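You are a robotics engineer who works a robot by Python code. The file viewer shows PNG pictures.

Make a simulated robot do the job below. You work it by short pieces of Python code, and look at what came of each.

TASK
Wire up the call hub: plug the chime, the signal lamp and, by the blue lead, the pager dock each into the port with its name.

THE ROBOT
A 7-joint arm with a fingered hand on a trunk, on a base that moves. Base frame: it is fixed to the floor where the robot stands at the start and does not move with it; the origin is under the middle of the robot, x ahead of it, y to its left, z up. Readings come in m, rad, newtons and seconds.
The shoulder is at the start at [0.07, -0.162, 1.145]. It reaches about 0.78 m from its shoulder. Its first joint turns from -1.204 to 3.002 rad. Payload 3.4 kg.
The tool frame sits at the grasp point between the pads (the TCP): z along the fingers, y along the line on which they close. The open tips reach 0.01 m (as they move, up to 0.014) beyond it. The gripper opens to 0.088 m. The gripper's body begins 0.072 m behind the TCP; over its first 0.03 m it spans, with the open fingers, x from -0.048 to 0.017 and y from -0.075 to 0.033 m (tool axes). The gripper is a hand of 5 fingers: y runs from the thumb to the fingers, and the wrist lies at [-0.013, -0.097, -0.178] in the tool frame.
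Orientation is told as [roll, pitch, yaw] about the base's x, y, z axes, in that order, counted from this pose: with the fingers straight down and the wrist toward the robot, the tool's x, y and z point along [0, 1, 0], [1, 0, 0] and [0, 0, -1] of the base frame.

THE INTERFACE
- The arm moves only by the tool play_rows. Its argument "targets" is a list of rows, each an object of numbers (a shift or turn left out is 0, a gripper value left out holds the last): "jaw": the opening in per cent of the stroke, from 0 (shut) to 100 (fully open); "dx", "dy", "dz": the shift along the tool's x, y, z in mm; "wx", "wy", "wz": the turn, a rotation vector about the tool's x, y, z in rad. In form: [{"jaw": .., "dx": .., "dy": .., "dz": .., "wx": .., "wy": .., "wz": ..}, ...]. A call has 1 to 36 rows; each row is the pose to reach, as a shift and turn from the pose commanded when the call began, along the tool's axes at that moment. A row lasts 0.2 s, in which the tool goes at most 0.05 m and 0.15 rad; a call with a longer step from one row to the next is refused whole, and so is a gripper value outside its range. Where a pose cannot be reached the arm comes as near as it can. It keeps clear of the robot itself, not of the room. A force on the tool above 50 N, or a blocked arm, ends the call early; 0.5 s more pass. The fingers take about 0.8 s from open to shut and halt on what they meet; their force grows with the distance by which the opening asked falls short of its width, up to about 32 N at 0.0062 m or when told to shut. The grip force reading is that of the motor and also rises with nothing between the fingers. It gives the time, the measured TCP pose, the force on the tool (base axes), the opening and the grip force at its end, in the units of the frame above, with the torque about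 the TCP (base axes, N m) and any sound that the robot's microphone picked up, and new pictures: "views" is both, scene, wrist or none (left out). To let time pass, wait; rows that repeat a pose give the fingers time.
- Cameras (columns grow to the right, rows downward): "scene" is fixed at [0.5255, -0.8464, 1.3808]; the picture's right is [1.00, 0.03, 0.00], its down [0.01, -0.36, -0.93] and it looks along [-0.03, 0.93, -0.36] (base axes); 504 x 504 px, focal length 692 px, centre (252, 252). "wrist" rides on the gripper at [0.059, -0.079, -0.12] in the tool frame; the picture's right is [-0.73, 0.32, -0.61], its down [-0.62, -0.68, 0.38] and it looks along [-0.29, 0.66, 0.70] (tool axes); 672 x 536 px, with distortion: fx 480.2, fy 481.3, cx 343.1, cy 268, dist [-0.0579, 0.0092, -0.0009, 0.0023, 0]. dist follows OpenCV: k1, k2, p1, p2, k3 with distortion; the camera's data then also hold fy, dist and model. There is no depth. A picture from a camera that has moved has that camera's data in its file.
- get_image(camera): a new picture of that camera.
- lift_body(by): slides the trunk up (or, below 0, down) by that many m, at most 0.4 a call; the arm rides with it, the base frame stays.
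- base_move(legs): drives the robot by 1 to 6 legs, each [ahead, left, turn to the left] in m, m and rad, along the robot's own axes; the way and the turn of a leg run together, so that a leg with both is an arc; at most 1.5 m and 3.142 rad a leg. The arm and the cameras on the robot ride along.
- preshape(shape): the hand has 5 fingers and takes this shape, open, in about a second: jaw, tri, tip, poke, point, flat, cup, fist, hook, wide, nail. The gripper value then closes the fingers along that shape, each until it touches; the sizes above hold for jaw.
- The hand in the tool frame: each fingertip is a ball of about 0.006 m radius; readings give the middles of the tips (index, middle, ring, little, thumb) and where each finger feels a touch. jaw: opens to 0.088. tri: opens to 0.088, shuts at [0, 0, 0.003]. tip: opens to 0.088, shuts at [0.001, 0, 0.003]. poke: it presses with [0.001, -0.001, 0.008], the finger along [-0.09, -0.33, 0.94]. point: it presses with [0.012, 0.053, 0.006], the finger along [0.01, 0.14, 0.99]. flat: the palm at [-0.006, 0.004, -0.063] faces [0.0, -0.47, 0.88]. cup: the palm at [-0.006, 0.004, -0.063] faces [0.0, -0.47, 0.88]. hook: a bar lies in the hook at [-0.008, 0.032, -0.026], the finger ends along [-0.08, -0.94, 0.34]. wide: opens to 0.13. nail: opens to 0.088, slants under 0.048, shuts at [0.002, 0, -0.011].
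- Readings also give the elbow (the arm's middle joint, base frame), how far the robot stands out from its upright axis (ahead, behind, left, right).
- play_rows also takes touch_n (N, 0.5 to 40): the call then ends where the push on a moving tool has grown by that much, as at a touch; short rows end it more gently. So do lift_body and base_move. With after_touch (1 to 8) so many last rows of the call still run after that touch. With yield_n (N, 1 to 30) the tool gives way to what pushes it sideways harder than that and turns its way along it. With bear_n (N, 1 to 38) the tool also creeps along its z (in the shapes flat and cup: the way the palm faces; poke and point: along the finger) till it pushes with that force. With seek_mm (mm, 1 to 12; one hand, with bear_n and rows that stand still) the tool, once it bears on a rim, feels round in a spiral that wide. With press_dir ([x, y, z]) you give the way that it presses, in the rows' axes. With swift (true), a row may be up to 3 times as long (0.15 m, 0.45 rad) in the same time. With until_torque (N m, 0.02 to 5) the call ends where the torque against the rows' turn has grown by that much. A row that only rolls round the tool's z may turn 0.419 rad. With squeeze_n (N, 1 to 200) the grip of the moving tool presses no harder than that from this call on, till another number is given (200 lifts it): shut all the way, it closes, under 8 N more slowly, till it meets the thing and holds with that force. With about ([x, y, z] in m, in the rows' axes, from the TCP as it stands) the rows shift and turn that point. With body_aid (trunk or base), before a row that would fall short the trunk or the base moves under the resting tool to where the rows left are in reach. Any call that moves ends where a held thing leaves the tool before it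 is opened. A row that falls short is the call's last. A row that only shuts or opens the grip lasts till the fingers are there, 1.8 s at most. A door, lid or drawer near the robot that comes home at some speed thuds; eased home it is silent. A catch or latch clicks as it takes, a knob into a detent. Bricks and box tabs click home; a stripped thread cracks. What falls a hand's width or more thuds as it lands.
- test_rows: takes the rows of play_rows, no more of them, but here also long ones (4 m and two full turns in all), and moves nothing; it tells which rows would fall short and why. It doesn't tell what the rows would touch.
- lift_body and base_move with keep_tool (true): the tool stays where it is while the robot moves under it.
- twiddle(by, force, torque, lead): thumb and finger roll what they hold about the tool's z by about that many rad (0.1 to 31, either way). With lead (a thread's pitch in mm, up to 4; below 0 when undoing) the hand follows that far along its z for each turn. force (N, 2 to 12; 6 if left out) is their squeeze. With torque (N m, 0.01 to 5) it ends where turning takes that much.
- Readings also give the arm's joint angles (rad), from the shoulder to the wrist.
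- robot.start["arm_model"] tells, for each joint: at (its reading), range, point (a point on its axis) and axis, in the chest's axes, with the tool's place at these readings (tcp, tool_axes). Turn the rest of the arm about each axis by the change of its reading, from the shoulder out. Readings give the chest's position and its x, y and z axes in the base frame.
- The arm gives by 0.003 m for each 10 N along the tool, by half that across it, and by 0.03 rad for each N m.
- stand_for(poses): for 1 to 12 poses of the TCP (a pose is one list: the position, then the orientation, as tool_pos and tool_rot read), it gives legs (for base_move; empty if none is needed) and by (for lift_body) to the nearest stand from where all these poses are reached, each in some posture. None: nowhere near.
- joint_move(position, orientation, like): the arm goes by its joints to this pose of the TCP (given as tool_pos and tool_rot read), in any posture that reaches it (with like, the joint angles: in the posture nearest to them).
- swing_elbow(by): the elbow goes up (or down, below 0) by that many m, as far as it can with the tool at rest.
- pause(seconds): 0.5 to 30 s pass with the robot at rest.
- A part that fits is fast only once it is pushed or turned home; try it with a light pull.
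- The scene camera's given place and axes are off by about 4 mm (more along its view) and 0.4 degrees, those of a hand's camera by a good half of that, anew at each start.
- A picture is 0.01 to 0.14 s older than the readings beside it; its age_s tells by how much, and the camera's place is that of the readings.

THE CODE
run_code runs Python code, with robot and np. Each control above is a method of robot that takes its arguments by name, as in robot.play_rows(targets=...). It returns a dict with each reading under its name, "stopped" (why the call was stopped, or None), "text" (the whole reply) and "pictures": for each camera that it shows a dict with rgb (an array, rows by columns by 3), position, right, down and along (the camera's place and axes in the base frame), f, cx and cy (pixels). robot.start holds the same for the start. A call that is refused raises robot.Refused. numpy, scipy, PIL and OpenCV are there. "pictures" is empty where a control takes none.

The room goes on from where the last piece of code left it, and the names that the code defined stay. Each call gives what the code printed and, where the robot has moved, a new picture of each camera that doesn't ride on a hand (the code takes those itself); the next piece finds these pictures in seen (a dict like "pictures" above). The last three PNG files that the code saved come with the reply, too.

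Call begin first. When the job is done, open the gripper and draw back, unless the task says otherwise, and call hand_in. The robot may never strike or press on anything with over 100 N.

Request:
begin()

```text
The code runs in /workdir/runs/start0.
t: 0.0
tool_pos: [0.196, 0.1898, 1.1117]
tool_rot: [0.0, 0.0, 0.0]
contact_force: [-0.6, 0.8, -0.2]
moment: [0.03, 0.02, -0.03]
opening: 0.0876
grip_force: 0.0
shape: jaw
fingertips: [[0.0054, 0.0487, 0.0021], [-0.0085, 0.0499, 0.0029], [-0.0236, 0.0506, -0.0005], [-0.0359, 0.0478, -0.0163], [0.0005, -0.05, 0.0012]]
joint angles: [2.669, -0.312, -1.431, 1.948, -1.171, 1.41, -0.883]
elbow: [0.1931, -0.0395, 1.4015]
trunk travel left (down, up): [-0.632, 0.308]
robot x, y, heading: [-0.0021, 0.0002, 0.001]
stands out: [0.266, 0.261, 0.268, 0.261]
chest position: [-0.0, 0.0006, 1.1451]
chest axes: [[1.0, 0.0, 0.0001], [0.0, 1.0, 0.0001], [-0.0001, -0.0001, 1.0]]
at 0 s; pictures: scene
```

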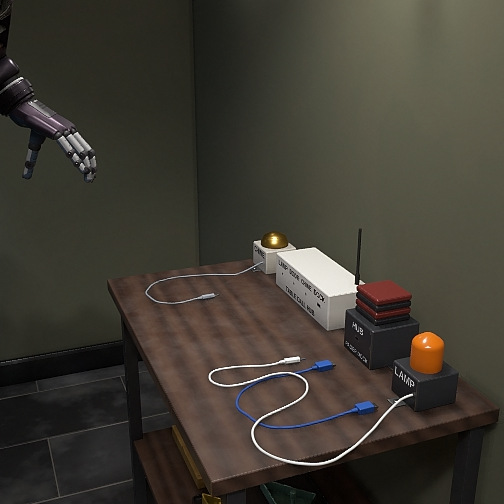

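```python
from PIL import Image
import json
s=robot.start
for k,v in s.items():
    if k!='pictures': print(k,':',v)
for c,p in s['pictures'].items():
    print(c,{k:v for k,v in p.items() if k!='rgb'})
im=Image.fromarray(s['pictures']['scene']['rgb'])
im.crop((100,200,504,504)).resize((1212,912),Image.LANCZOS).save('a.png')
r=robot.get_image(camera='wrist')
print(r.keys())
print({k:v for k,v in r['pictures']['wrist'].items() if k!='rgb'})
Image.fromarray(r['pictures']['wrist']['rgb']).save('w.png')
```

```text
stopped : None
text : t: 0.0
tool_pos: [0.196, 0.1898, 1.1117]
tool_rot: [0.0, 0.0, 0.0]
contact_force: [-0.6, 0.8, -0.2]
moment: [0.03, 0.02, -0.03]
opening: 0.0876
grip_force: 0.0
shape: jaw
fingertips: [[0.0054, 0.0487, 0.0021], [-0.0085, 0.0499, 0.0029], [-0.0236, 0.0506, -0.0005], [-0.0359, 0.0478, -0.0163], [0.0005, -0.05, 0.0012]]
joint angles: [2.669, -0.312, -1.431, 1.948, -1.171, 1.41, -0.883]
elbow: [0.1931, -0.0395, 1.4015]
trunk travel left (down, up): [-0.632, 0.308]
robot x, y, heading: [-0.0021, 0.0002, 0.001]
stands out: [0.266, 0.261, 0.268, 0.261]
chest position: [-0.0, 0.0006, 1.1451]
chest axes: [[1.0, 0.0, 0.0001], [0.0, 1.0, 0.0001], [-0.0001, -0.0001, 1.0]]
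t : 0.0
tool_pos : [0.196, 0.1898, 1.1117]
tool_rot : [0.0, 0.0, 0.0]
contact_force : [-0.6, 0.8, -0.2]
moment : [0.03, 0.02, -0.03]
opening : 0.0876
grip_force : 0.0
shape : jaw
fingertips : [[0.0054, 0.0487, 0.0021], [-0.0085, 0.0499, 0.0029], [-0.0236, 0.0506, -0.0005], [-0.0359, 0.0478, -0.0163], [0.0005, -0.05, 0.0012]]
joint angles : [2.669, -0.312, -1.431, 1.948, -1.171, 1.41, -0.883]
elbow : [0.1931, -0.0395, 1.4015]
trunk travel left (down, up) : [-0.632, 0.308]
robot x, y, heading : [-0.0021, 0.0002, 0.001]
stands out : [0.266, 0.261, 0.268, 0.261]
chest position : [-0.0, 0.0006, 1.1451]
chest axes : [[1.0, 0.0, 0.0001], [0.0, 1.0, 0.0001], [-0.0001, -0.0001, 1.0]]
arm_model : {'at': [2.66878, -0.31224, -1.431, 1.94761, -1.17112, 1.40988, -0.88383], 'range': [[-1.15192, 2.96706], [-0.40143, 2.56563], [-2.56563, 2.56563], [0.03491, 2.51327], [-2.86234, 2.86234], [-1.41372, 1.41372], [-3.00197, 3.00197]], 'point': [[0.0701, -0.095, 0.0], [0.0701, -0.1616, 0.0], [0.1103, -0.1331, 0.0785], [0.1965, -0.0398, 0.2558], [0.1715, 0.042, 0.2339], [0.0999, 0.1775, 0.1444], [0.133, 0.1775, 0.1004]], 'axis': [[0.0, -1.0, 0.0001], [0.8903, 0.0, -0.4555], [0.4334, 0.3073, 0.8472], [-0.8621, -0.1326, 0.4892], [-0.4037, 0.7632, -0.5046], [-0.6177, -0.6342, -0.465], [0.6015, -0.0002, -0.7989]], 'slides': [False, False, False, False, False, False, False], 'tcp': [0.1967, 0.1901, -0.0335], 'tool_axes': [[0.0, 1.0, -0.0002], [1.0, 0.0, -0.0004], [-0.0004, -0.0002, -1.0]]}
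scene {'position': array([ 0.5255, -0.8464,  1.3808]), 'right': array([0.9996, 0.0278, 0.    ]), 'down': array([ 0.0099, -0.3572, -0.934 ]), 'along': array([-0.0259,  0.9336, -0.3573]), 'f': 692.4, 'cx': 252.0, 'cy': 252.0, 'age_s': 0.12}
wrist {'position': array([0.1187, 0.2487, 1.2314]), 'right': array([ 0.3228, -0.7258,  0.6075]), 'down': array([-0.6805, -0.6241, -0.384 ]), 'along': array([ 0.6577, -0.2895, -0.6954]), 'f': 480.2, 'cx': 343.1, 'cy': 268.0, 'fy': 481.3, 'dist': array([-0.0579,  0.0092, -0.0009,  0.0023,  0.    ]), 'model': 'radial', 'age_s': 0.11}
dict_keys(['stopped', 'text', 'taken', 'pictures'])
{'position': array([0.1187, 0.2487, 1.2314]), 'right': array([ 0.3228, -0.7258,  0.6075]), 'down': array([-0.6805, -0.6241, -0.384 ]), 'along': array([ 0.6577, -0.2895, -0.6954]), 'f': 480.2, 'cx': 343.1, 'cy': 268.0, 'fy': 481.3, 'dist': array([-0.0579,  0.0092, -0.0009,  0.0023,  0.    ]), 'model': 'radial', 'age_s': 0.11}
at 0 s; pictures: a.png, w.png
```

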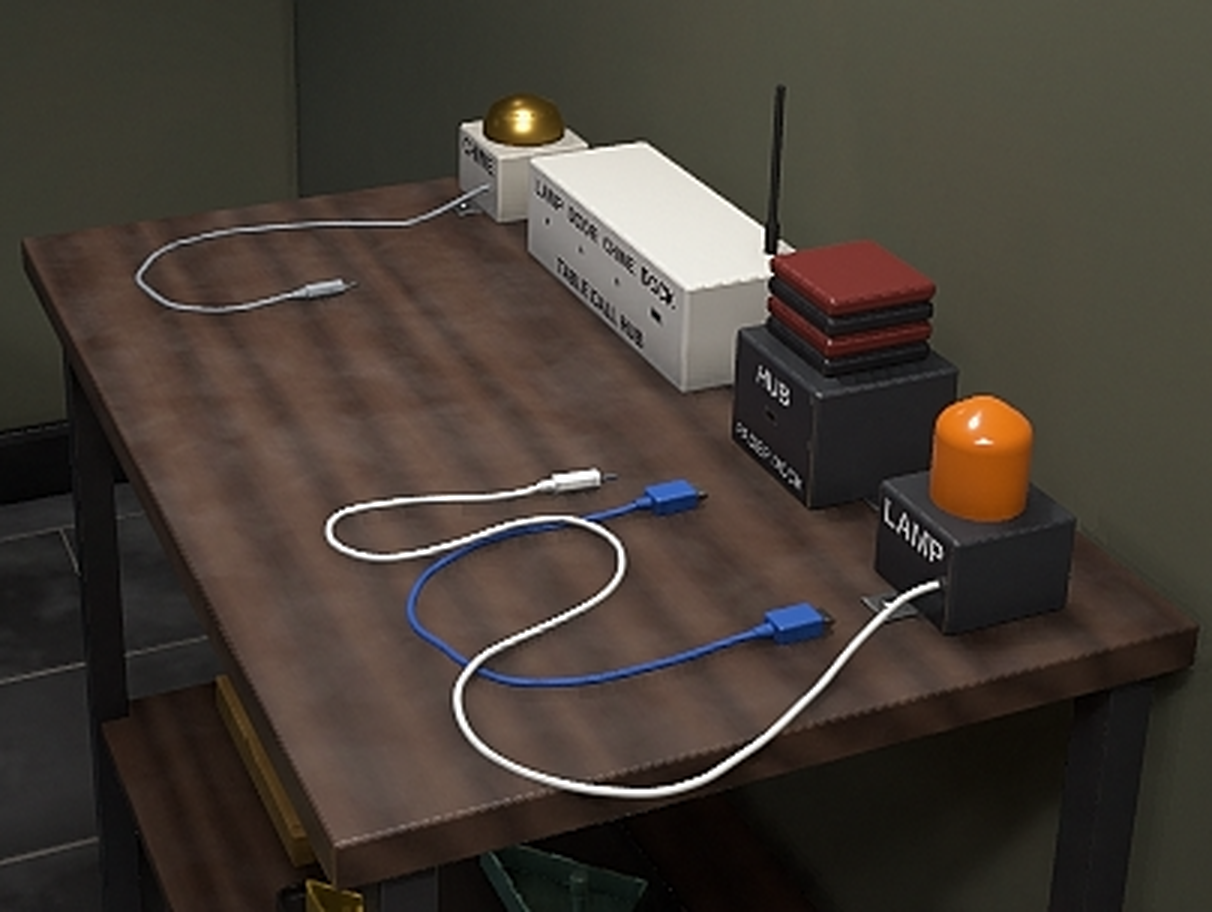

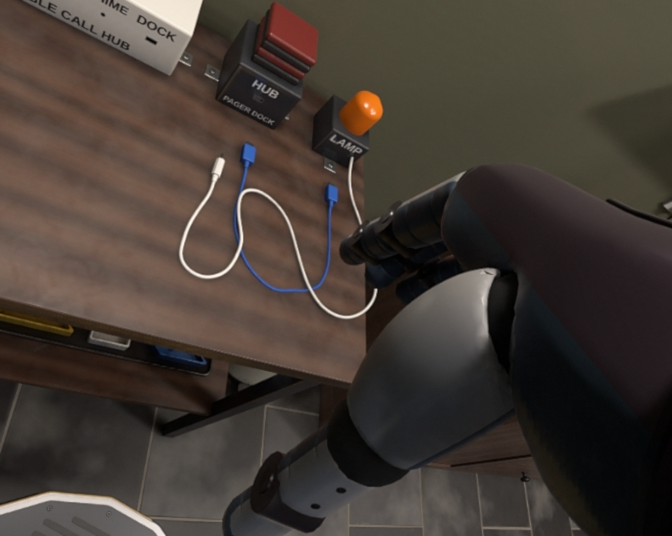

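```python
import cv2, time
from scipy.spatial.transform import Rotation as Rot
np.set_printoptions(precision=4,suppress=True,linewidth=150)
R0=np.array([[0,1,0],[1,0,0],[0,0,-1.]]).T
def rpy2R(rpy): return Rot.from_euler('xyz',rpy).as_matrix()@R0
def R2rpy(R): return Rot.from_matrix(R@R0.T).as_euler('xyz')
def Kd(p):
    K=np.array([[p['f'],0,p['cx']],[0,p.get('fy',p['f']),p['cy']],[0,0,1.]])
    return K,np.array(p.get('dist',np.zeros(5)),float)
def camR(p):
    M=np.array([p['right'],p['down'],p['along']],float).T
    U,_,Vt=np.linalg.svd(M); return U@Vt
def ray(p,uv):
    K,d=Kd(p)
    n=cv2.undistortPoints(np.array([[uv]],float),K,d)[0,0]
    v=camR(p)@np.array([n[0],n[1],1.]); return np.array(p['position'],float),v/np.linalg.norm(v)
def proj(p,X):
    K,d=Kd(p); X=np.atleast_2d(np.array(X,float))
    Xc=(X-p['position'])@camR(p)
    uv,_=cv2.projectPoints(Xc,np.zeros(3),np.zeros(3),K,d)
    return uv[:,0].squeeze()
def tri(*obs):
    A=np.zeros((3,3));b=np.zeros(3)
    for p,uv in obs:
        o,v=ray(p,uv);M=np.eye(3)-np.outer(v,v);A+=M;b+=M@o
    X=np.linalg.solve(A,b)
    return X,[np.round(proj(p,X)-uv,1) for p,uv in obs]
def onz(p,uv,z):
    o,v=ray(p,uv);return o+v*(z-o[2])/v[2]
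def onplane(p,uv,P,n):
    o,v=ray(p,uv);return o+v*((np.array(P)-o)@n)/(v@n)
def crop(p,box,sc,name,grid=0,gain=None):
    from PIL import ImageDraw
    a=p['rgb'] if isinstance(p,dict) else p
    if gain: a=(255*(a/255.)**gain).astype(np.uint8)
    x0,y0,x1,y1=[int(b) for b in box]
    im=Image.fromarray(a).crop((x0,y0,x1,y1)).resize(((x1-x0)*sc,(y1-y0)*sc),Image.BICUBIC)
    if grid:
        d=ImageDraw.Draw(im)
        for x in range((x0//grid+1)*grid,x1,grid):
            X=(x-x0+.5)*sc; d.line([(X,0),(X,8)],fill=(255,255,0)); d.text((X+2,8),str(x),fill=(255,255,0))
            for y in range((y0//grid+1)*grid,y1,grid):
                Y=(y-y0+.5)*sc; d.ellipse([X-1,Y-1,X+1,Y+1],fill=(0,255,0))
        for y in range((y0//grid+1)*grid,y1,grid):
            Y=(y-y0+.5)*sc; d.line([(0,Y),(8,Y)],fill=(255,255,0)); d.text((10,Y-4),str(y),fill=(255,255,0))
    if name: im.save(name)
    return im
S0=s['pictures']['scene'];W0=r['pictures']['wrist']
def c3(u,v): return (100+(u+.5)/3-.5,200+(v+.5)/3-.5)
print('blueA',tri((S0,c3(672,497)),(W0,(248,154))))
print('blueB',tri((S0,c3(795,622)),(W0,(332,193))))
print('white',tri((S0,c3(577,481)),(W0,(218,167))))
print('hub dock port',tri((S0,c3(656,316)),(W0,(151,41))))
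print('dock port',tri((S0,c3(771,414)),(W0,(259,98))))
print('hub corner bottom',tri((S0,c3(683,392)),(W0,(170,75))))
print('hub corner top',tri((S0,c3(689,289)),(W0,(191,37))))
print('table corner',tri((S0,c3(333,846)),(W0,(364,385))))
crop(W0,(100,0,400,240),4,'w.png',20)
```

```text
blueA (array([0.6251, 0.251 , 0.744 ]), [array([ 0.4, -0.4]), array([-0.3,  0.7])])
blueB (array([0.6823, 0.1175, 0.7458]), [array([ 0.5, -0.6]), array([-0.3,  0.8])])
white (array([0.5686, 0.2691, 0.7439]), [array([ 0.5, -0.5]), array([-0.3,  0.9])])
hub dock port (array([0.6255, 0.4322, 0.7788]), [array([ 0.4, -0.5]), array([-0.3,  1. ])])
dock port (array([0.6869, 0.2897, 0.7808]), [array([ 0.4, -0.6]), array([-0.4,  0.9])])
hub corner bottom (array([0.643 , 0.3973, 0.7399]), [array([ 0.5, -0.7]), array([-0.4,  1.2])])
hub corner top (array([0.6431, 0.3971, 0.8142]), [array([ 0.1, -0.1]), array([-0.1,  0.2])])
table corner (array([ 0.4466, -0.0591,  0.7357]), [array([ 0.5, -0.3]), array([-0.1,  0.6])])
at 0 s; pictures: w.png
```

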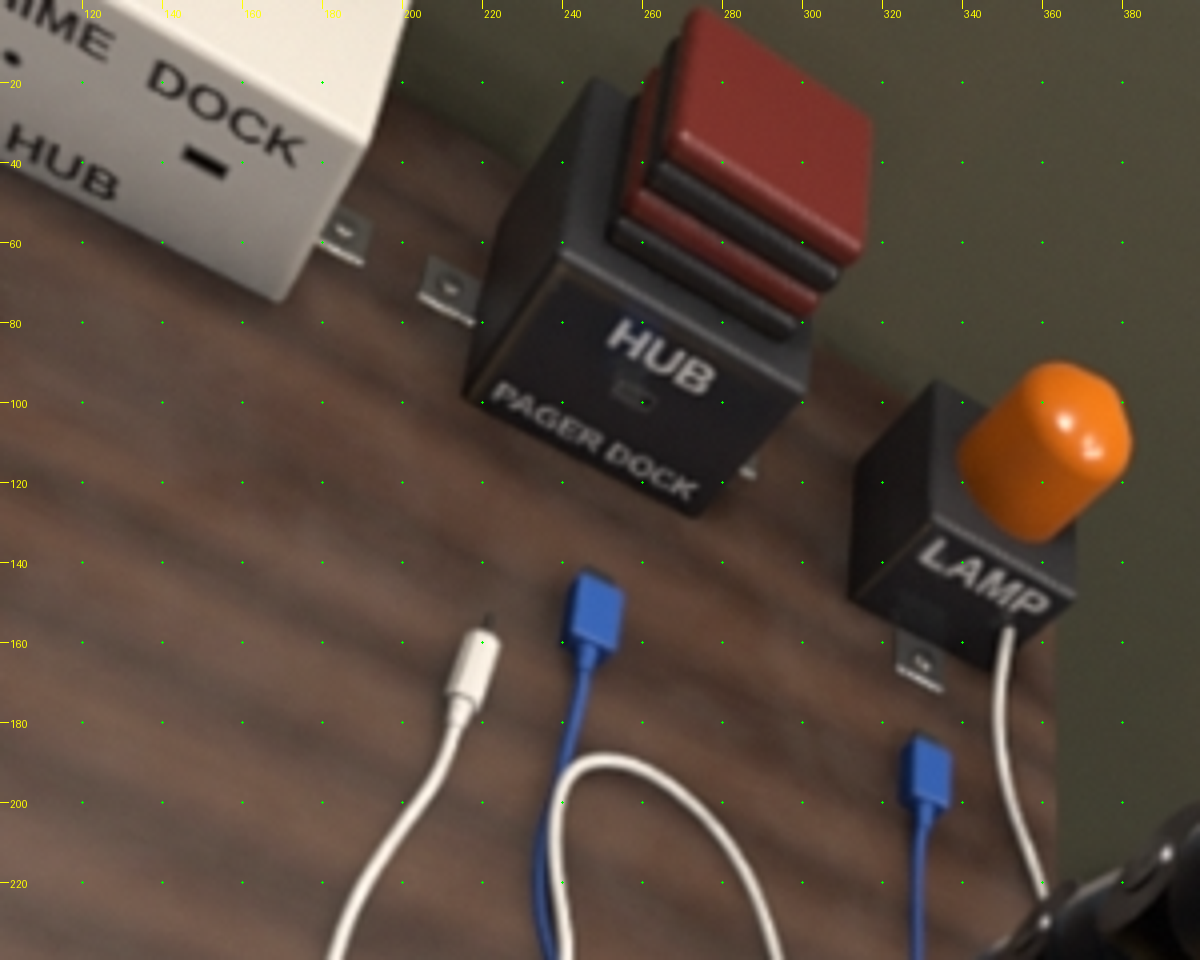

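```python
ZT=0.738
for n,uv in dict(FR=(333,846),FL=(22,242),BR=(1197,627),hubFL=(528,252),hubFR=(683,392),dockFL=(733,443),dockFR=(808,507),lampFL=(876,569),lampFR=(946,633),chFR=(499,222),chFL=(459,190)).items():
    print(n,onz(S0,c3(*uv),ZT))
print('chime plug',onz(S0,c3(322,289),ZT+.006))
def ortho(p,z,xr,yr,res=0.001,name='o.png',grid=0.05):
    from PIL import ImageDraw
    xs=np.arange(xr[1],xr[0],-res);ys=np.arange(yr[1],yr[0],-res)
    XX,YY=np.meshgrid(xs,ys,indexing='ij')
    P=np.stack([XX,YY,np.full_like(XX,z)],-1).reshape(-1,3)
    Xc=(P-p['position'])@camR(p);K,d=Kd(p)
    x=Xc[:,0]/Xc[:,2];y=Xc[:,1]/Xc[:,2];r2=x*x+y*y
    k=1+d[0]*r2+d[1]*r2*r2
    xd=x*k+2*d[2]*x*y+d[3]*(r2+2*x*x);yd=y*k+d[2]*(r2+2*y*y)+2*d[3]*x*y
    u=(K[0,0]*xd+K[0,2]);v=(K[1,1]*yd+K[1,2]);u[(Xc[:,2]<0)|(r2>2)]=-10
    o=cv2.remap(p['rgb'],u.reshape(XX.shape).astype('f4'),v.reshape(XX.shape).astype('f4'),cv2.INTER_CUBIC)
    im=Image.fromarray(o);dr=ImageDraw.Draw(im)
    if grid:
      for gx in np.arange(np.ceil(xr[0]/grid)*grid,xr[1],grid):
        dr.text((2,(xr[1]-gx)/res-5),'%.2f'%gx,fill=(255,255,0))
        for gy in np.arange(np.ceil(yr[0]/grid)*grid,yr[1],grid):
            X=(yr[1]-gy)/res;Y=(xr[1]-gx)/res;dr.ellipse([X-1,Y-1,X+1,Y+1],fill=(0,255,0))
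      for gy in np.arange(np.ceil(yr[0]/grid)*grid,yr[1],grid): dr.text(((yr[1]-gy)/res-10,2),'%.2f'%gy,fill=(255,255,0))
    if name: im.save(name)
    return im
ortho(S0,ZT+.003,(0,0.9),(-0.15,1.0))
```

```text
FR [ 0.4462 -0.0626  0.738 ]
FL [0.1438 0.6377 0.738 ]
BR [0.9013 0.1288 0.738 ]
hubFL [0.5395 0.6291 0.738 ]
hubFR [0.6421 0.3979 0.738 ]
dockFL [0.6687 0.3285 0.738 ]
dockFR [0.7062 0.2503 0.738 ]
lampFL [0.736  0.1824 0.738 ]
lampFR [0.7636 0.1192 0.738 ]
chFR [0.5165 0.6885 0.738 ]
chFL [0.4826 0.7564 0.738 ]
chime plug [0.3875 0.543  0.744 ]
at 0 s; pictures: o.png
```

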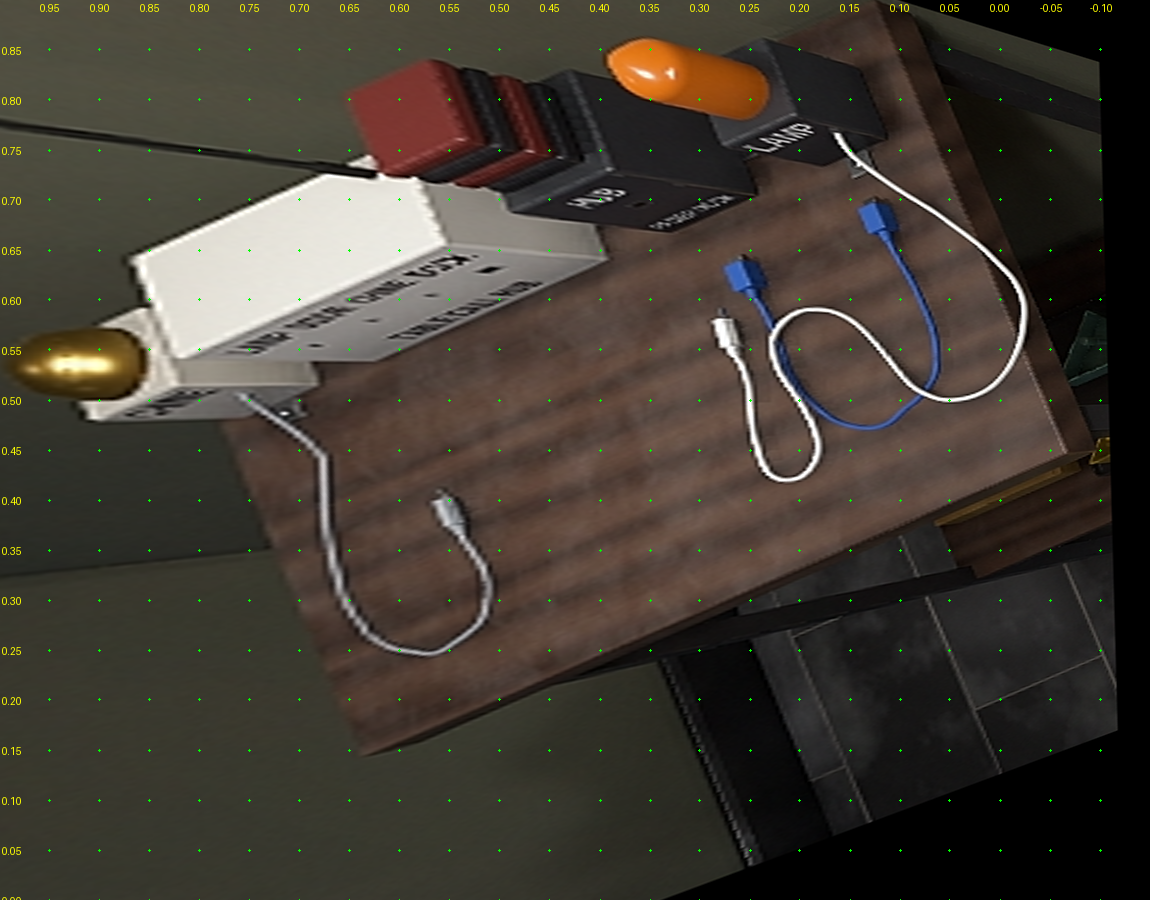

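```python
def row(d=(0,0,0),w=(0,0,0),jaw=None):
    r=dict(dx=float(d[0]),dy=float(d[1]),dz=float(d[2]),wx=float(w[0]),wy=float(w[1]),wz=float(w[2]))
    if jaw is not None: r['jaw']=float(jaw)
    return r
ims=[]
for sh in ['tri','tip','nail']:
    r=robot.preshape(shape=sh); print(sh,r['opening'],r['fingertips'])
    for j in [40,15]:
        r=robot.play_rows(targets=[row(jaw=j)],views='both'); print('  ',j,r['opening'],r['fingertips'])
    a=Image.fromarray(r['pictures']['scene']['rgb']).crop((0,60,134,194)).resize((536,536),Image.BICUBIC)
    ims.append(np.hstack([np.array(a),r['pictures']['wrist']['rgb']]))
for i,m in enumerate(ims): Image.fromarray(m).save(f'h{i}.png')
print(r['text'])
```

```text
tri 0.0866 [[0.0072, 0.0487, 0.0019], [-0.0072, 0.0505, 0.0025], [-0.0209, -0.0069, -0.0431], [-0.0311, -0.0077, -0.0468], [0.0005, -0.05, 0.0012]]
   40 0.0319 [[0.0063, 0.0233, 0.0031], [-0.0073, 0.0232, 0.0029], [-0.021, -0.0062, -0.0458], [-0.031, -0.0078, -0.0526], [0.0003, -0.023, 0.0035]]
   15 0.0111 [[0.007, 0.0107, 0.0031], [-0.0078, 0.0099, 0.0016], [-0.022, -0.0053, -0.0468], [-0.0312, -0.007, -0.053], [0.001, -0.0079, 0.0006]]
tip 0.081 [[0.0012, 0.0482, 0.0019], [-0.0077, -0.0035, -0.0382], [-0.0216, -0.0056, -0.0468], [-0.0307, -0.0074, -0.0516], [0.0, -0.0502, 0.0011]]
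   40 0.035 [[0.0006, 0.022, 0.0033], [-0.0066, -0.0028, -0.0402], [-0.0216, -0.0056, -0.0468], [-0.0307, -0.0074, -0.0516], [-0.0004, -0.0243, 0.0033]]
   15 0.0106 [[0.0004, 0.0109, 0.0028], [-0.0066, -0.0028, -0.0402], [-0.0216, -0.0056, -0.0468], [-0.0299, -0.0066, -0.0531], [0.0009, -0.0114, 0.002]]
nail 0.0814 [[0.0002, 0.0491, 0.0019], [-0.007, -0.0022, -0.0386], [-0.0216, -0.0056, -0.0468], [-0.0299, -0.0066, -0.0531], [0.0002, -0.0485, 0.002]]
   40 0.0368 [[0.0014, 0.0237, -0.0109], [-0.0063, -0.0034, -0.0403], [-0.0216, -0.0056, -0.0468], [-0.0311, -0.007, -0.0523], [0.0008, -0.0252, -0.012]]
   15 0.0117 [[0.0031, 0.0122, -0.0102], [-0.0063, -0.0034, -0.0403], [-0.0216, -0.0056, -0.0468], [-0.0303, -0.007, -0.052], [0.002, -0.0127, -0.0106]]
t: 11.7
tool_pos: [0.196, 0.1898, 1.1117]
tool_rot: [0.0, 0.0, 0.0]
contact_force: [-0.3, -0.5, 0.2]
mean force: [0.0, 0.0, -0.06]
moment: [0.02, 0.03, 0.03]
opening: 0.0117
grip_force: 0.1
shape: nail
fingertips: [[0.0031, 0.0122, -0.0102], [-0.0063, -0.0034, -0.0403], [-0.0216, -0.0056, -0.0468], [-0.0303, -0.007, -0.052], [0.002, -0.0127, -0.0106]]
joint angles: [2.669, -0.312, -1.431, 1.948, -1.171, 1.41, -0.883]
elbow: [0.1931, -0.0395, 1.4015]
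joints allow a turn about the tool's z of: [0.0, -1.92]
trunk travel left (down, up): [-0.632, 0.308]
robot x, y, heading: [-0.0021, 0.0002, 0.001]
stands out: [0.266, 0.261, 0.268, 0.261]
chest position: [-0.0, 0.0006, 1.1451]
chest axes: [[1.0, 0.0, 0.0001], [0.0, 1.0, 0.0001], [-0.0001, -0.0001, 1.0]]
at 12 s; pictures: scene, h0.png, h1.png, h2.png
```

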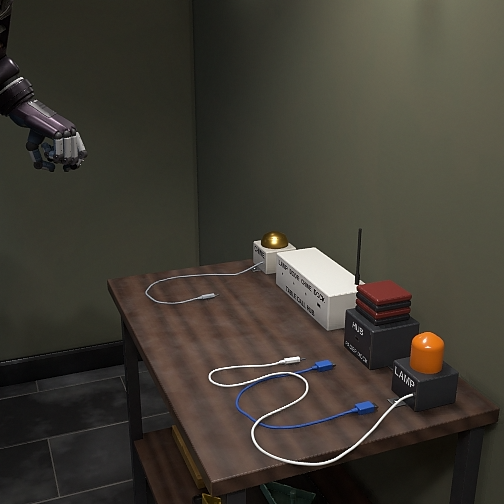

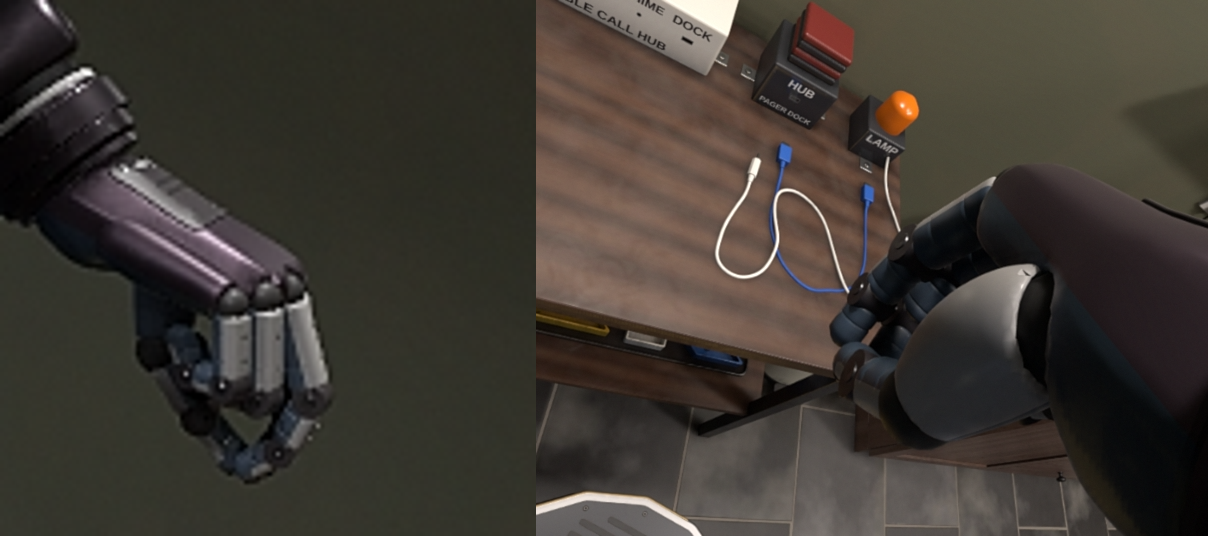

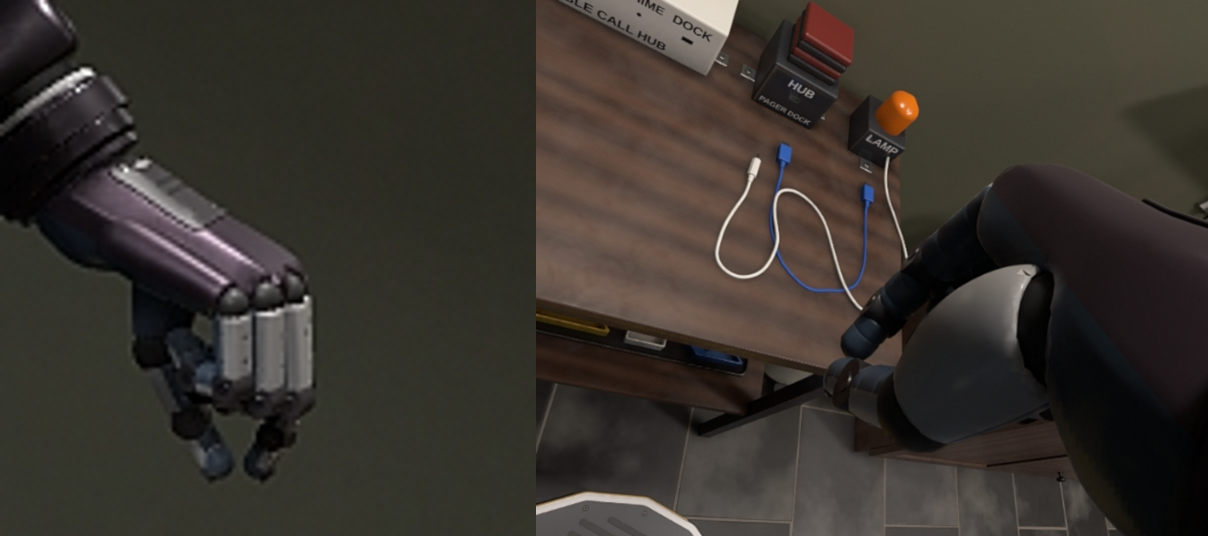

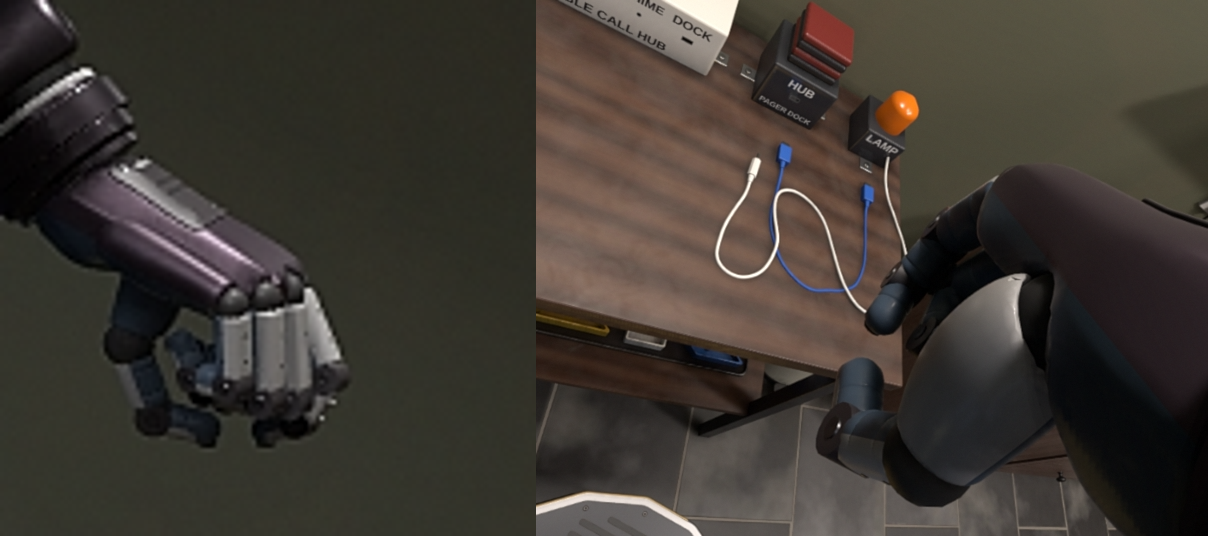

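```python
from scipy.optimize import least_squares
AM=s['arm_model'];Q0=np.array(AM['at']);QR=np.array(AM['range']);QP=np.array(AM['point']);QA=np.array(AM['axis']);QA/=np.linalg.norm(QA,axis=1)[:,None]
TA=np.array(AM['tool_axes']).T
def rod(a,t):
    K=np.array([[0,-a[2],a[1]],[a[2],0,-a[0]],[-a[1],a[0],0]]);return np.eye(3)+np.sin(t)*K+(1-np.cos(t))*K@K
def fk(q):
    R=np.eye(3);t=np.zeros(3);pts=[]
    for i in range(7):
        pts.append(R@QP[i]+t)
        Ri=rod(QA[i],q[i]-Q0[i]);t=t+R@(QP[i]-Ri@QP[i]);R=R@Ri
    return R@np.array(AM['tcp'])+t,R@TA,np.array(pts)
def Rz(a): return rod([0,0,1],a)
TH=np.radians(23.4);N=np.array([np.cos(TH),np.sin(TH),0]);T=np.array([-np.sin(TH),np.cos(TH),0]);Z=np.array([0,0,1.])
def W(u,v,z): return u*N+v*T+z*Z
def UV(p): p=np.array(p);return np.array([p@N,p@T,p[2]])
def gripR(yaw=0,pitch=0,roll=0):
    # plug axis = N turned by yaw; tool x along it, z down; pitch>0 : fingers point forward
    a=Rz(yaw)@N;x=np.cos(pitch)*a+np.sin(pitch)*Z;z=-np.cos(pitch)*Z+np.sin(pitch)*a
    return rod(a,roll)@np.array([x,np.cross(z,x),z]).T
def ik(p,R,base,q0=None,tries=4,seed=0):
    bx,by,h,cz=base;pc=Rz(-h)@(p-np.array([bx,by,cz]));Rc=Rz(-h)@R
    mid=QR.mean(1);half=(QR[:,1]-QR[:,0])/2;rng=np.random.default_rng(seed);best=None
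    def f(q):
        a,b,_=fk(q);return np.r_[(a-pc)*10,Rot.from_matrix(b@Rc.T).as_rotvec()*2,0.02*((q-mid)/half)**3]
    for k in range(tries):
        x0=np.clip(q0,QR[:,0]+1e-3,QR[:,1]-1e-3) if (k==0 and q0 is not None) else mid+half*rng.uniform(-.7,.7,7)
        o=least_squares(f,x0,bounds=(QR[:,0],QR[:,1]),max_nfev=60)
        if best is None or o.cost<best.cost: best=o
    q=best.x;e=np.linalg.norm(best.fun[:6]);m=np.min(np.minimum(q-QR[:,0],QR[:,1]-q))
    return q,e,m
print(fk(Q0)[:2])
for nm,p in dict(blueA=[.6251,.251,.744],blueB=[.6823,.1175,.744],white=[.5686,.2691,.744],chime=[.3875,.543,.744],hubdock=[.6255,.4322,.779],dock=[.6869,.2897,.78]).items(): print(nm,UV(p))
for pitch in [0,0.2,0.4,0.6]:
    R=gripR(0,pitch)
    for nm,ps in dict(blue=[W(.67,-.02,.745),W(.67,-.16,.745),W(.735,0,.78),W(.735,.15,.78)],lamp=[W(.63,.02,.745),W(.735,.32,.78)],chime=[W(.57,.345,.745),W(.735,.2,.78)]).items():
        o=robot.stand_for(poses=[[*map(float,p),*map(float,R2rpy(R))] for p in ps])
        print(pitch,nm,o['text'].replace('\n',' | ')[:300])
```

```text
(array([ 0.1967,  0.1901, -0.0335]), array([[ 0.    ,  1.    , -0.0004],
       [ 1.    ,  0.    , -0.0002],
       [-0.0002, -0.0004, -1.    ]]))
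blueA [ 0.6734 -0.0179  0.744 ]
blueB [ 0.6728 -0.1631  0.744 ]
white [0.6287 0.0211 0.744 ]
chime [0.5713 0.3444 0.744 ]
hubdock [0.7457 0.1482 0.779 ]
dock [ 0.7455 -0.0069  0.78  ]
0 blue legs: [[0.225, 0.3, 0.0], [0.0, 0.0, 0.262]] | by: 0.0
0 lamp legs: [[0.225, 0.3, 0.0], [0.0, 0.0, 1.047]] | by: 0.0
0 chime legs: [[0.075, 0.3, 0.0], [0.0, 0.0, 1.047]] | by: 0.0
0.2 blue legs: [[0.225, 0.3, 0.0], [0.0, 0.0, 0.262]] | by: 0.0
0.2 lamp legs: [[0.15, 0.3, 0.0], [0.0, 0.0, 1.047]] | by: 0.0
0.2 chime legs: [[0.075, 0.3, 0.0], [0.0, 0.0, 0.524]] | by: -0.2
0.4 blue legs: [[0.15, 0.3, 0.0]] | by: -0.1
0.4 lamp legs: [[0.075, 0.3, 0.0], [0.0, 0.0, 1.047]] | by: 0.0
0.4 chime legs: [[0.075, 0.225, 0.0], [0.0, 0.0, 1.047]] | by: 0.0
0.6 blue legs: [[0.15, 0.3, 0.0], [0.0, 0.0, 0.262]] | by: 0.0
0.6 lamp legs: [[0.075, 0.3, 0.0], [0.0, 0.0, 1.047]] | by: 0.0
0.6 chime legs: [[0.075, 0.3, 0.0], [0.0, 0.0, 1.047]] | by: -0.1
at 12 s; pictures: scene
```

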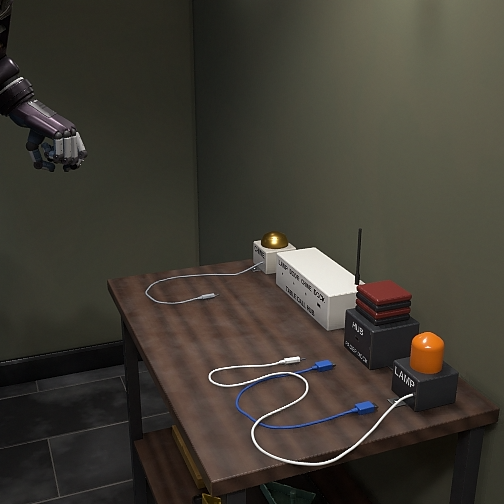

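```python
t0=time.time()
for pitch in [0,0.25,0.5]:
  R=gripR(0,pitch);res=[]
  for dh in [0,30,60,80]:
    for cz in [0.95,1.05,1.15]:
      for dv in [0.0,0.15,0.3,0.45]:
        b=W(.09,dv,0);base=(b[0],b[1],TH+np.radians(dh),cz)
        q,e,m=ik(W(.735,0,.78),R,base,q0=np.array([1.5,0,-1,1,0,0,0]),tries=2)
        if e<0.01: res.append((round(m,2),dh,cz,dv,np.round(q,2)))
  res.sort(key=lambda x:-x[0]);print('pitch',pitch,len(res))
  for x in res[:8]: print('  ',x)
print(time.time()-t0)
```

```text
pitch 0 33
   (np.float64(0.74), 80, 1.15, 0.15, array([-0.19,  1.71, -1.48,  1.16, -0.96,  0.68, -0.92]))
   (np.float64(0.65), 60, 0.95, 0.15, array([ 2.11,  0.52,  1.91,  1.49,  0.24,  0.74, -1.81]))
   (np.float64(0.63), 80, 0.95, 0.15, array([ 2.11,  0.94,  1.52,  1.42,  0.64,  0.79, -2.17]))
   (np.float64(0.61), 60, 1.05, 0.3, array([-0.16,  1.94, -1.25,  1.22, -1.16,  0.81, -1.12]))
   (np.float64(0.58), 80, 1.15, 0.3, array([-0.57,  1.42, -1.75,  0.69,  0.18,  0.63, -1.82]))
   (np.float64(0.57), 60, 1.15, 0.3, array([-0.08,  1.63, -1.19,  0.99, -1.39,  0.85, -1.01]))
   (np.float64(0.57), 80, 1.05, 0.15, array([-0.15,  1.99, -1.56,  1.36, -0.82,  0.69, -1.07]))
   (np.float64(0.56), 80, 1.05, 0.3, array([-0.5 ,  1.68, -2.  ,  0.98,  0.5 ,  0.65, -2.14]))
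pitch 0.25 39
   (np.float64(0.82), 60, 1.15, 0.3, array([-0.13,  1.72, -1.29,  1.26, -1.74,  0.59, -0.41]))
   (np.float64(0.81), 80, 0.95, 0.0, array([ 2.01,  0.54,  1.76,  1.7 ,  0.62,  0.6 , -1.8 ]))
   (np.float64(0.8), 80, 1.15, 0.15, array([-0.21,  1.77, -1.49,  1.41, -1.52,  0.47, -0.19]))
   (np.float64(0.71), 60, 1.05, 0.45, array([-0.2 ,  1.74, -1.86,  0.88,  0.02,  0.37, -1.95]))
   (np.float64(0.7), 60, 0.95, 0.15, array([ 2.06,  0.42,  1.87,  1.73,  0.62,  0.44, -1.99]))
   (np.float64(0.58), 60, 1.15, 0.15, array([ 1.02,  0.32,  1.85,  1.48,  1.74,  0.83, -2.19]))
   (np.float64(0.55), 60, 1.05, 0.3, array([-0.08,  2.01, -1.37,  1.46, -1.56,  0.57, -0.56]))
   (np.float64(0.53), 30, 0.95, 0.3, array([ 1.9 ,  0.13,  1.96,  1.49,  0.83,  0.55, -2.2 ]))
pitch 0.5 42
   (np.float64(0.65), 80, 1.15, 0.15, array([-0.19,  1.76, -1.52,  1.56, -2.21,  0.56,  0.64]))
   (np.float64(0.63), 30, 0.95, 0.45, array([ 1.54,  0.45,  1.62,  1.38, -1.25, -0.78,  0.31]))
   (np.float64(0.62), 30, 1.15, 0.45, array([ 0.7 ,  0.46,  1.42,  1.03, -0.73, -0.8 ,  0.89]))
   (np.float64(0.62), 80, 0.95, 0.0, array([ 1.96,  0.46,  1.8 ,  1.89,  0.99,  0.32, -1.97]))
   (np.float64(0.6), 30, 1.05, 0.45, array([ 1.14,  0.44,  1.62,  1.28, -0.97, -0.81,  0.46]))
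   (np.float64(0.58), 0, 1.15, 0.45, array([ 0.9 ,  0.19,  0.64,  0.62, -0.87, -0.81,  1.44]))
   (np.float64(0.56), 60, 1.15, 0.15, array([ 0.78,  0.18,  1.72,  1.62,  2.14,  0.86, -2.12]))
   (np.float64(0.56), 60, 1.15, 0.45, array([-0.59,  1.48, -1.37,  0.81, -1.97,  0.02,  0.16]))
64.28750920295715
at 12 s; pictures: none, as the robot has not moved
```

```python
r=robot.preshape(shape='tri')
r=robot.base_move(legs=[[0,0,float(TH+np.radians(70))]]);print(r['text'])
def wimg(name='w.png'):
    p=robot.get_image(camera='wrist')['pictures']['wrist']
    if name: Image.fromarray(p['rgb']).save(name)
    return p
W1=wimg()
print(UV(onz(S0,(50,385),0)),UV(onz(S0,(110,372),0)))
```

```text
t: 16.8
tool_pos: [-0.1986, 0.1869, 1.1125]
tool_rot: [-0.001, -0.001, 1.616]
contact_force: [-0.5, 0.4, 0.3]
moment: [0.02, -0.02, -0.03]
opening: 0.0869
grip_force: 0.1
shape: tri
fingertips: [[0.007, 0.0479, 0.003], [-0.0064, 0.05, 0.0031], [-0.0216, -0.0056, -0.0468], [-0.0307, -0.0067, -0.0519], [0.0001, -0.0501, 0.0012]]
joint angles: [2.669, -0.312, -1.431, 1.948, -1.171, 1.41, -0.883]
elbow: [0.0309, 0.1986, 1.4037]
trunk travel left (down, up): [-0.632, 0.308]
robot x, y, heading: [0.001, 0.0001, 1.612]
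stands out: [0.265, 0.261, 0.268, 0.261]
chest position: [0.0002, 0.0006, 1.1451]
chest axes: [[-0.0448, 0.999, 0.0001], [-0.999, -0.0448, 0.0001], [0.0001, -0.0001, 1.0]]
[0.2764 1.3602 0.    ] [0.5014 1.3704 0.    ]
at 17 s; pictures: scene, w.png
```

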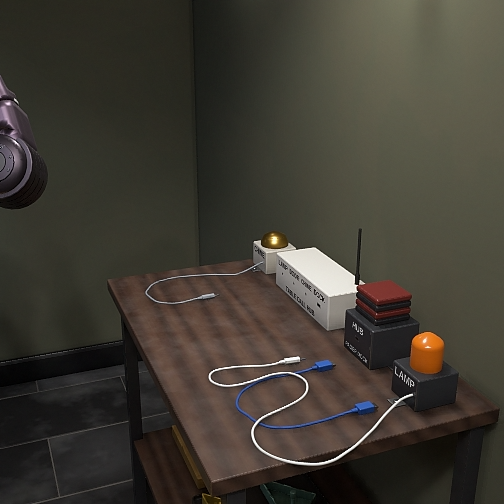

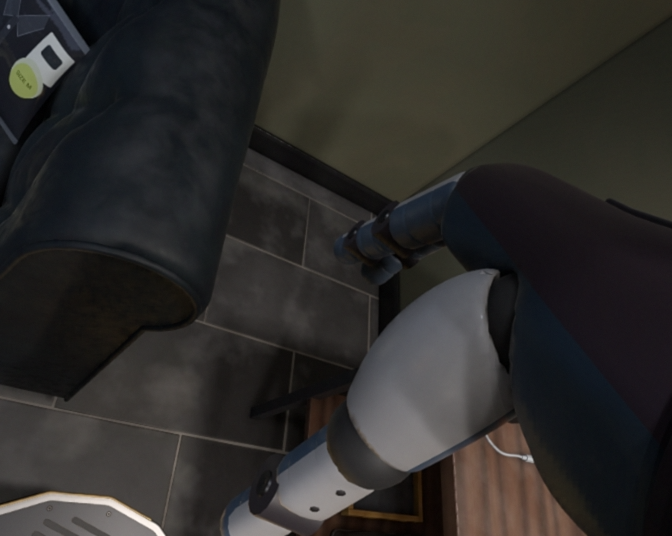

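```python
print('sofa foot',UV(onz(W1,(66,401),0)),UV(onz(W1,(0,385),0)),UV(onz(W1,(66,401),0.05)))
print('table leg',UV(onz(W1,(251,412),0)))
c=UV(onz(W1,(66,401),0))
for uv in [(145,330),(195,322),(205,295),(160,265),(60,247)]:
    print(uv,UV(onplane(W1,uv,W(*c),T)))
print('base rim',[UV(onz(W1,uv,0.25)) for uv in [(50,492),(105,497),(160,525)]])
crop(W1,(0,0,672,536),2,'w.png',gain=0.6)
```

```text
sofa foot [-0.0549  0.4508  0.    ] [-0.1911  0.4551  0.    ] [-0.0604  0.4405  0.05  ]
table leg [0.4078 0.5187 0.    ]
(145, 330) [-0.0461  0.4508  0.5622]
(195, 322) [-0.0028  0.4508  0.6408]
(205, 295) [-0.0246  0.4508  0.7255]
(160, 265) [-0.0907  0.4508  0.7583]
(60, 247) [-0.186   0.4508  0.7219]
base rim [array([-0.0638,  0.2489,  0.25  ]), array([0.0259, 0.2515, 0.25  ]), array([0.1334, 0.2155, 0.25  ])]
at 17 s; pictures: w.png
```

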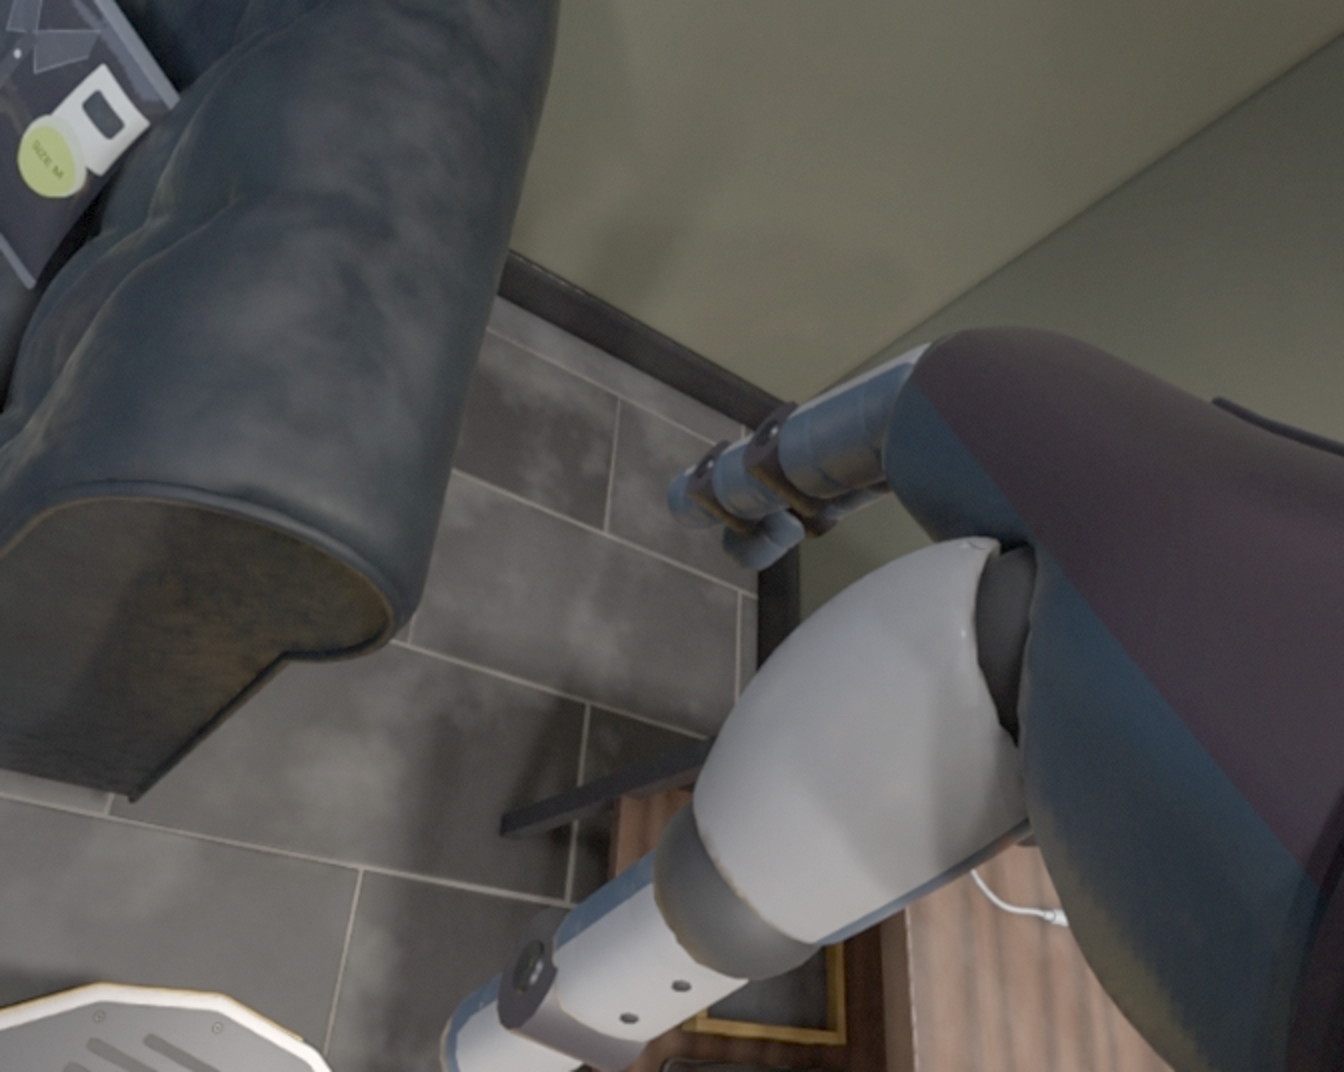

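```python
def fkj(q):
    R=np.eye(3);t=np.zeros(3);pts=np.zeros((7,3));ax=np.zeros((7,3))
    for i in range(7):
        pts[i]=R@QP[i]+t;ax[i]=R@QA[i]
        Ri=rod(QA[i],q[i]-Q0[i]);t=t+R@(QP[i]-Ri@QP[i]);R=R@Ri
    p=R@TCP0+t
    return p,R@TA,np.vstack([np.cross(ax,p-pts).T,ax.T]),pts
TCP0=np.array(AM['tcp']);QM=QR.mean(1);QH=(QR[:,1]-QR[:,0])/2
def rv(R): return cv2.Rodrigues(R)[0].ravel()
def ik(p,R,base,q0,it=50):
    bx,by,h,cz=base;pc=Rz(-h)@(p-np.array([bx,by,cz]));Rc=Rz(-h)@R;q=np.array(q0,float)
    w=np.array([1,1,1,.25,.25,.25])
    for k in range(it):
        a,b,J,_=fkj(q);e=np.r_[pc-a,rv(Rc@b.T)]*w;J=J*w[:,None]
        Ji=J.T@np.linalg.inv(J@J.T+(1e-4+0.05*e@e)*np.eye(6))
        g=np.exp(-(q-QR[:,0])/.25)-np.exp(-(QR[:,1]-q)/.25)
        dq=Ji@e+((np.eye(7)-Ji@J)@g*0.4 if k<it-8 else 0);dq*=min(1,.4/np.abs(dq).max())
        q=np.clip(q+dq,QR[:,0],QR[:,1])
    a,b,J,pts=fkj(q);e=np.linalg.norm(np.r_[pc-a,rv(Rc@b.T)]*w)
    return q,e,np.min(np.minimum(q-QR[:,0],QR[:,1]-q)),Rz(h)@pts[3]+[bx,by,cz]
QA_=np.array([0,1.7,-1.4,1.2,-1.2,.7,-.9]);QB_=np.array([1.9,.5,1.8,1.5,.5,.7,-1.9])
t0=time.time()
for pitch in [0,0.2,0.4]:
  tg=[(W(.57,.344,.745),gripR(0,pitch)),(W(.735,.2,.78),gripR(0,pitch)),(W(.735,.32,.78),gripR(0,pitch)),(W(.63,.02,.745),gripR(-.2,pitch))]
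  res=[]
  for dh in [60,75,90,105,120]:
    for cz in [0.95,1.02,1.09,1.15]:
      b=W(.095,.14,0);base=(b[0],b[1],TH+np.radians(dh),cz)
      for nm,qq in (('A',QA_),('B',QB_)):
        o=[ik(p,R,base,qq,35) for p,R in tg]
        ms=[round(float(x[2] if x[1]<.002 else -x[1]),2) for x in o]
        res.append((min(ms),dh,cz,nm,ms,np.round(o[2][0],2),UV(o[2][3]).round(2)))
  res.sort(key=lambda x:-x[0]);print('pitch',pitch)
  for x in res[:6]: print('  ',x)
print(time.time()-t0)
```

```text
code9:18: RuntimeWarning: divide by zero encountered in scalar divide
  dq=Ji@e+((np.eye(7)-Ji@J)@g*0.4 if k<it-8 else 0);dq*=min(1,.4/np.abs(dq).max())
pitch 0
   (0.33, 105, 1.09, 'B', [0.38, 0.61, 0.33, 0.86], array([ 1.57,  1.15,  2.2 ,  0.95,  0.43,  1.09, -1.37]), array([0.49, 0.43, 1.07]))
   (0.3, 105, 1.02, 'B', [0.56, 0.51, 0.3, 0.74], array([ 1.99,  1.09,  1.87,  1.06,  0.31,  1.11, -1.4 ]), array([0.48, 0.43, 1.06]))
   (0.28, 90, 1.09, 'B', [0.4, 0.47, 0.28, 0.57], array([ 1.53,  0.74,  2.12,  1.01,  0.58,  1.13, -1.38]), array([0.48, 0.42, 1.07]))
   (0.27, 90, 1.02, 'B', [0.47, 0.53, 0.27, 0.73], array([ 1.82,  0.72,  2.03,  1.12,  0.38,  1.14, -1.38]), array([0.48, 0.42, 1.06]))
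   (0.26, 105, 1.09, 'A', [0.49, 0.6, 0.26, 0.57], array([-0.27,  1.76, -1.26,  0.95, -0.72,  1.16, -0.83]), array([0.53, 0.35, 1.12]))
   (0.25, 120, 1.09, 'A', [0.66, 0.4, 0.25, 0.34], array([-0.52,  1.53, -1.92,  0.69,  0.31,  1.17, -1.34]), array([0.48, 0.41, 1.06]))
pitch 0.2
   (0.5, 105, 1.02, 'B', [0.53, 0.77, 0.54, 0.5], array([ 1.84,  0.95,  1.86,  1.3 ,  0.52,  0.88, -1.41]), array([0.45, 0.47, 1.05]))
   (0.49, 120, 1.02, 'B', [0.59, 0.61, 0.49, 0.58], array([ 1.99,  1.33,  1.61,  1.15,  0.58,  0.93, -1.48]), array([0.44, 0.47, 1.04]))
   (0.48, 90, 1.02, 'B', [0.48, 0.68, 0.49, 0.57], array([ 1.74,  0.57,  1.95,  1.34,  0.57,  0.93, -1.38]), array([0.45, 0.45, 1.05]))
   (0.45, 105, 0.95, 'B', [0.47, 0.65, 0.45, 0.47], array([ 2.05,  0.88,  1.64,  1.33,  0.45,  0.96, -1.47]), array([0.44, 0.47, 1.03]))
   (0.42, 90, 0.95, 'B', [0.46, 0.67, 0.42, 0.51], array([ 1.94,  0.54,  1.83,  1.37,  0.43,  0.99, -1.39]), array([0.44, 0.45, 1.03]))
   (0.41, 90, 1.09, 'B', [0.41, 0.48, 0.49, 0.59], array([ 1.49,  0.59,  2.05,  1.24,  0.74,  0.92, -1.36]), array([0.45, 0.45, 1.06]))
pitch 0.4
   (0.49, 120, 1.15, 'A', [0.73, 0.65, 0.8, 0.49], array([-0.28,  1.59, -1.76,  1.08, -0.49,  0.6 , -0.5 ]), array([0.47, 0.43, 1.13]))
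   (0.47, 120, 1.09, 'A', [0.61, 0.57, 0.72, 0.47], array([-0.23,  1.76, -1.85,  1.24, -0.46,  0.58, -0.58]), array([0.47, 0.44, 1.12]))
   (0.42, 105, 1.09, 'A', [0.42, 0.67, 0.54, 0.66], array([-0.23,  1.88, -1.26,  1.37, -1.23,  0.87, -0.07]), array([0.52, 0.35, 1.15]))
   (0.41, 105, 1.02, 'A', [0.41, 0.48, 0.49, 0.56], array([-0.24,  2.08, -1.32,  1.48, -1.07,  0.85, -0.2 ]), array([0.5 , 0.36, 1.14]))
   (0.4, 105, 1.02, 'B', [0.43, 0.83, 0.68, 0.4], array([ 1.72,  0.84,  1.88,  1.48,  0.69,  0.67, -1.4 ]), array([0.42, 0.49, 1.04]))
   (0.39, 90, 1.02, 'B', [0.39, 0.64, 0.65, 0.45], array([ 1.65,  0.45,  1.92,  1.51,  0.74,  0.74, -1.36]), array([0.42, 0.48, 1.03]))
14.18142580986023
at 17 s; pictures: none, as the robot has not moved
```

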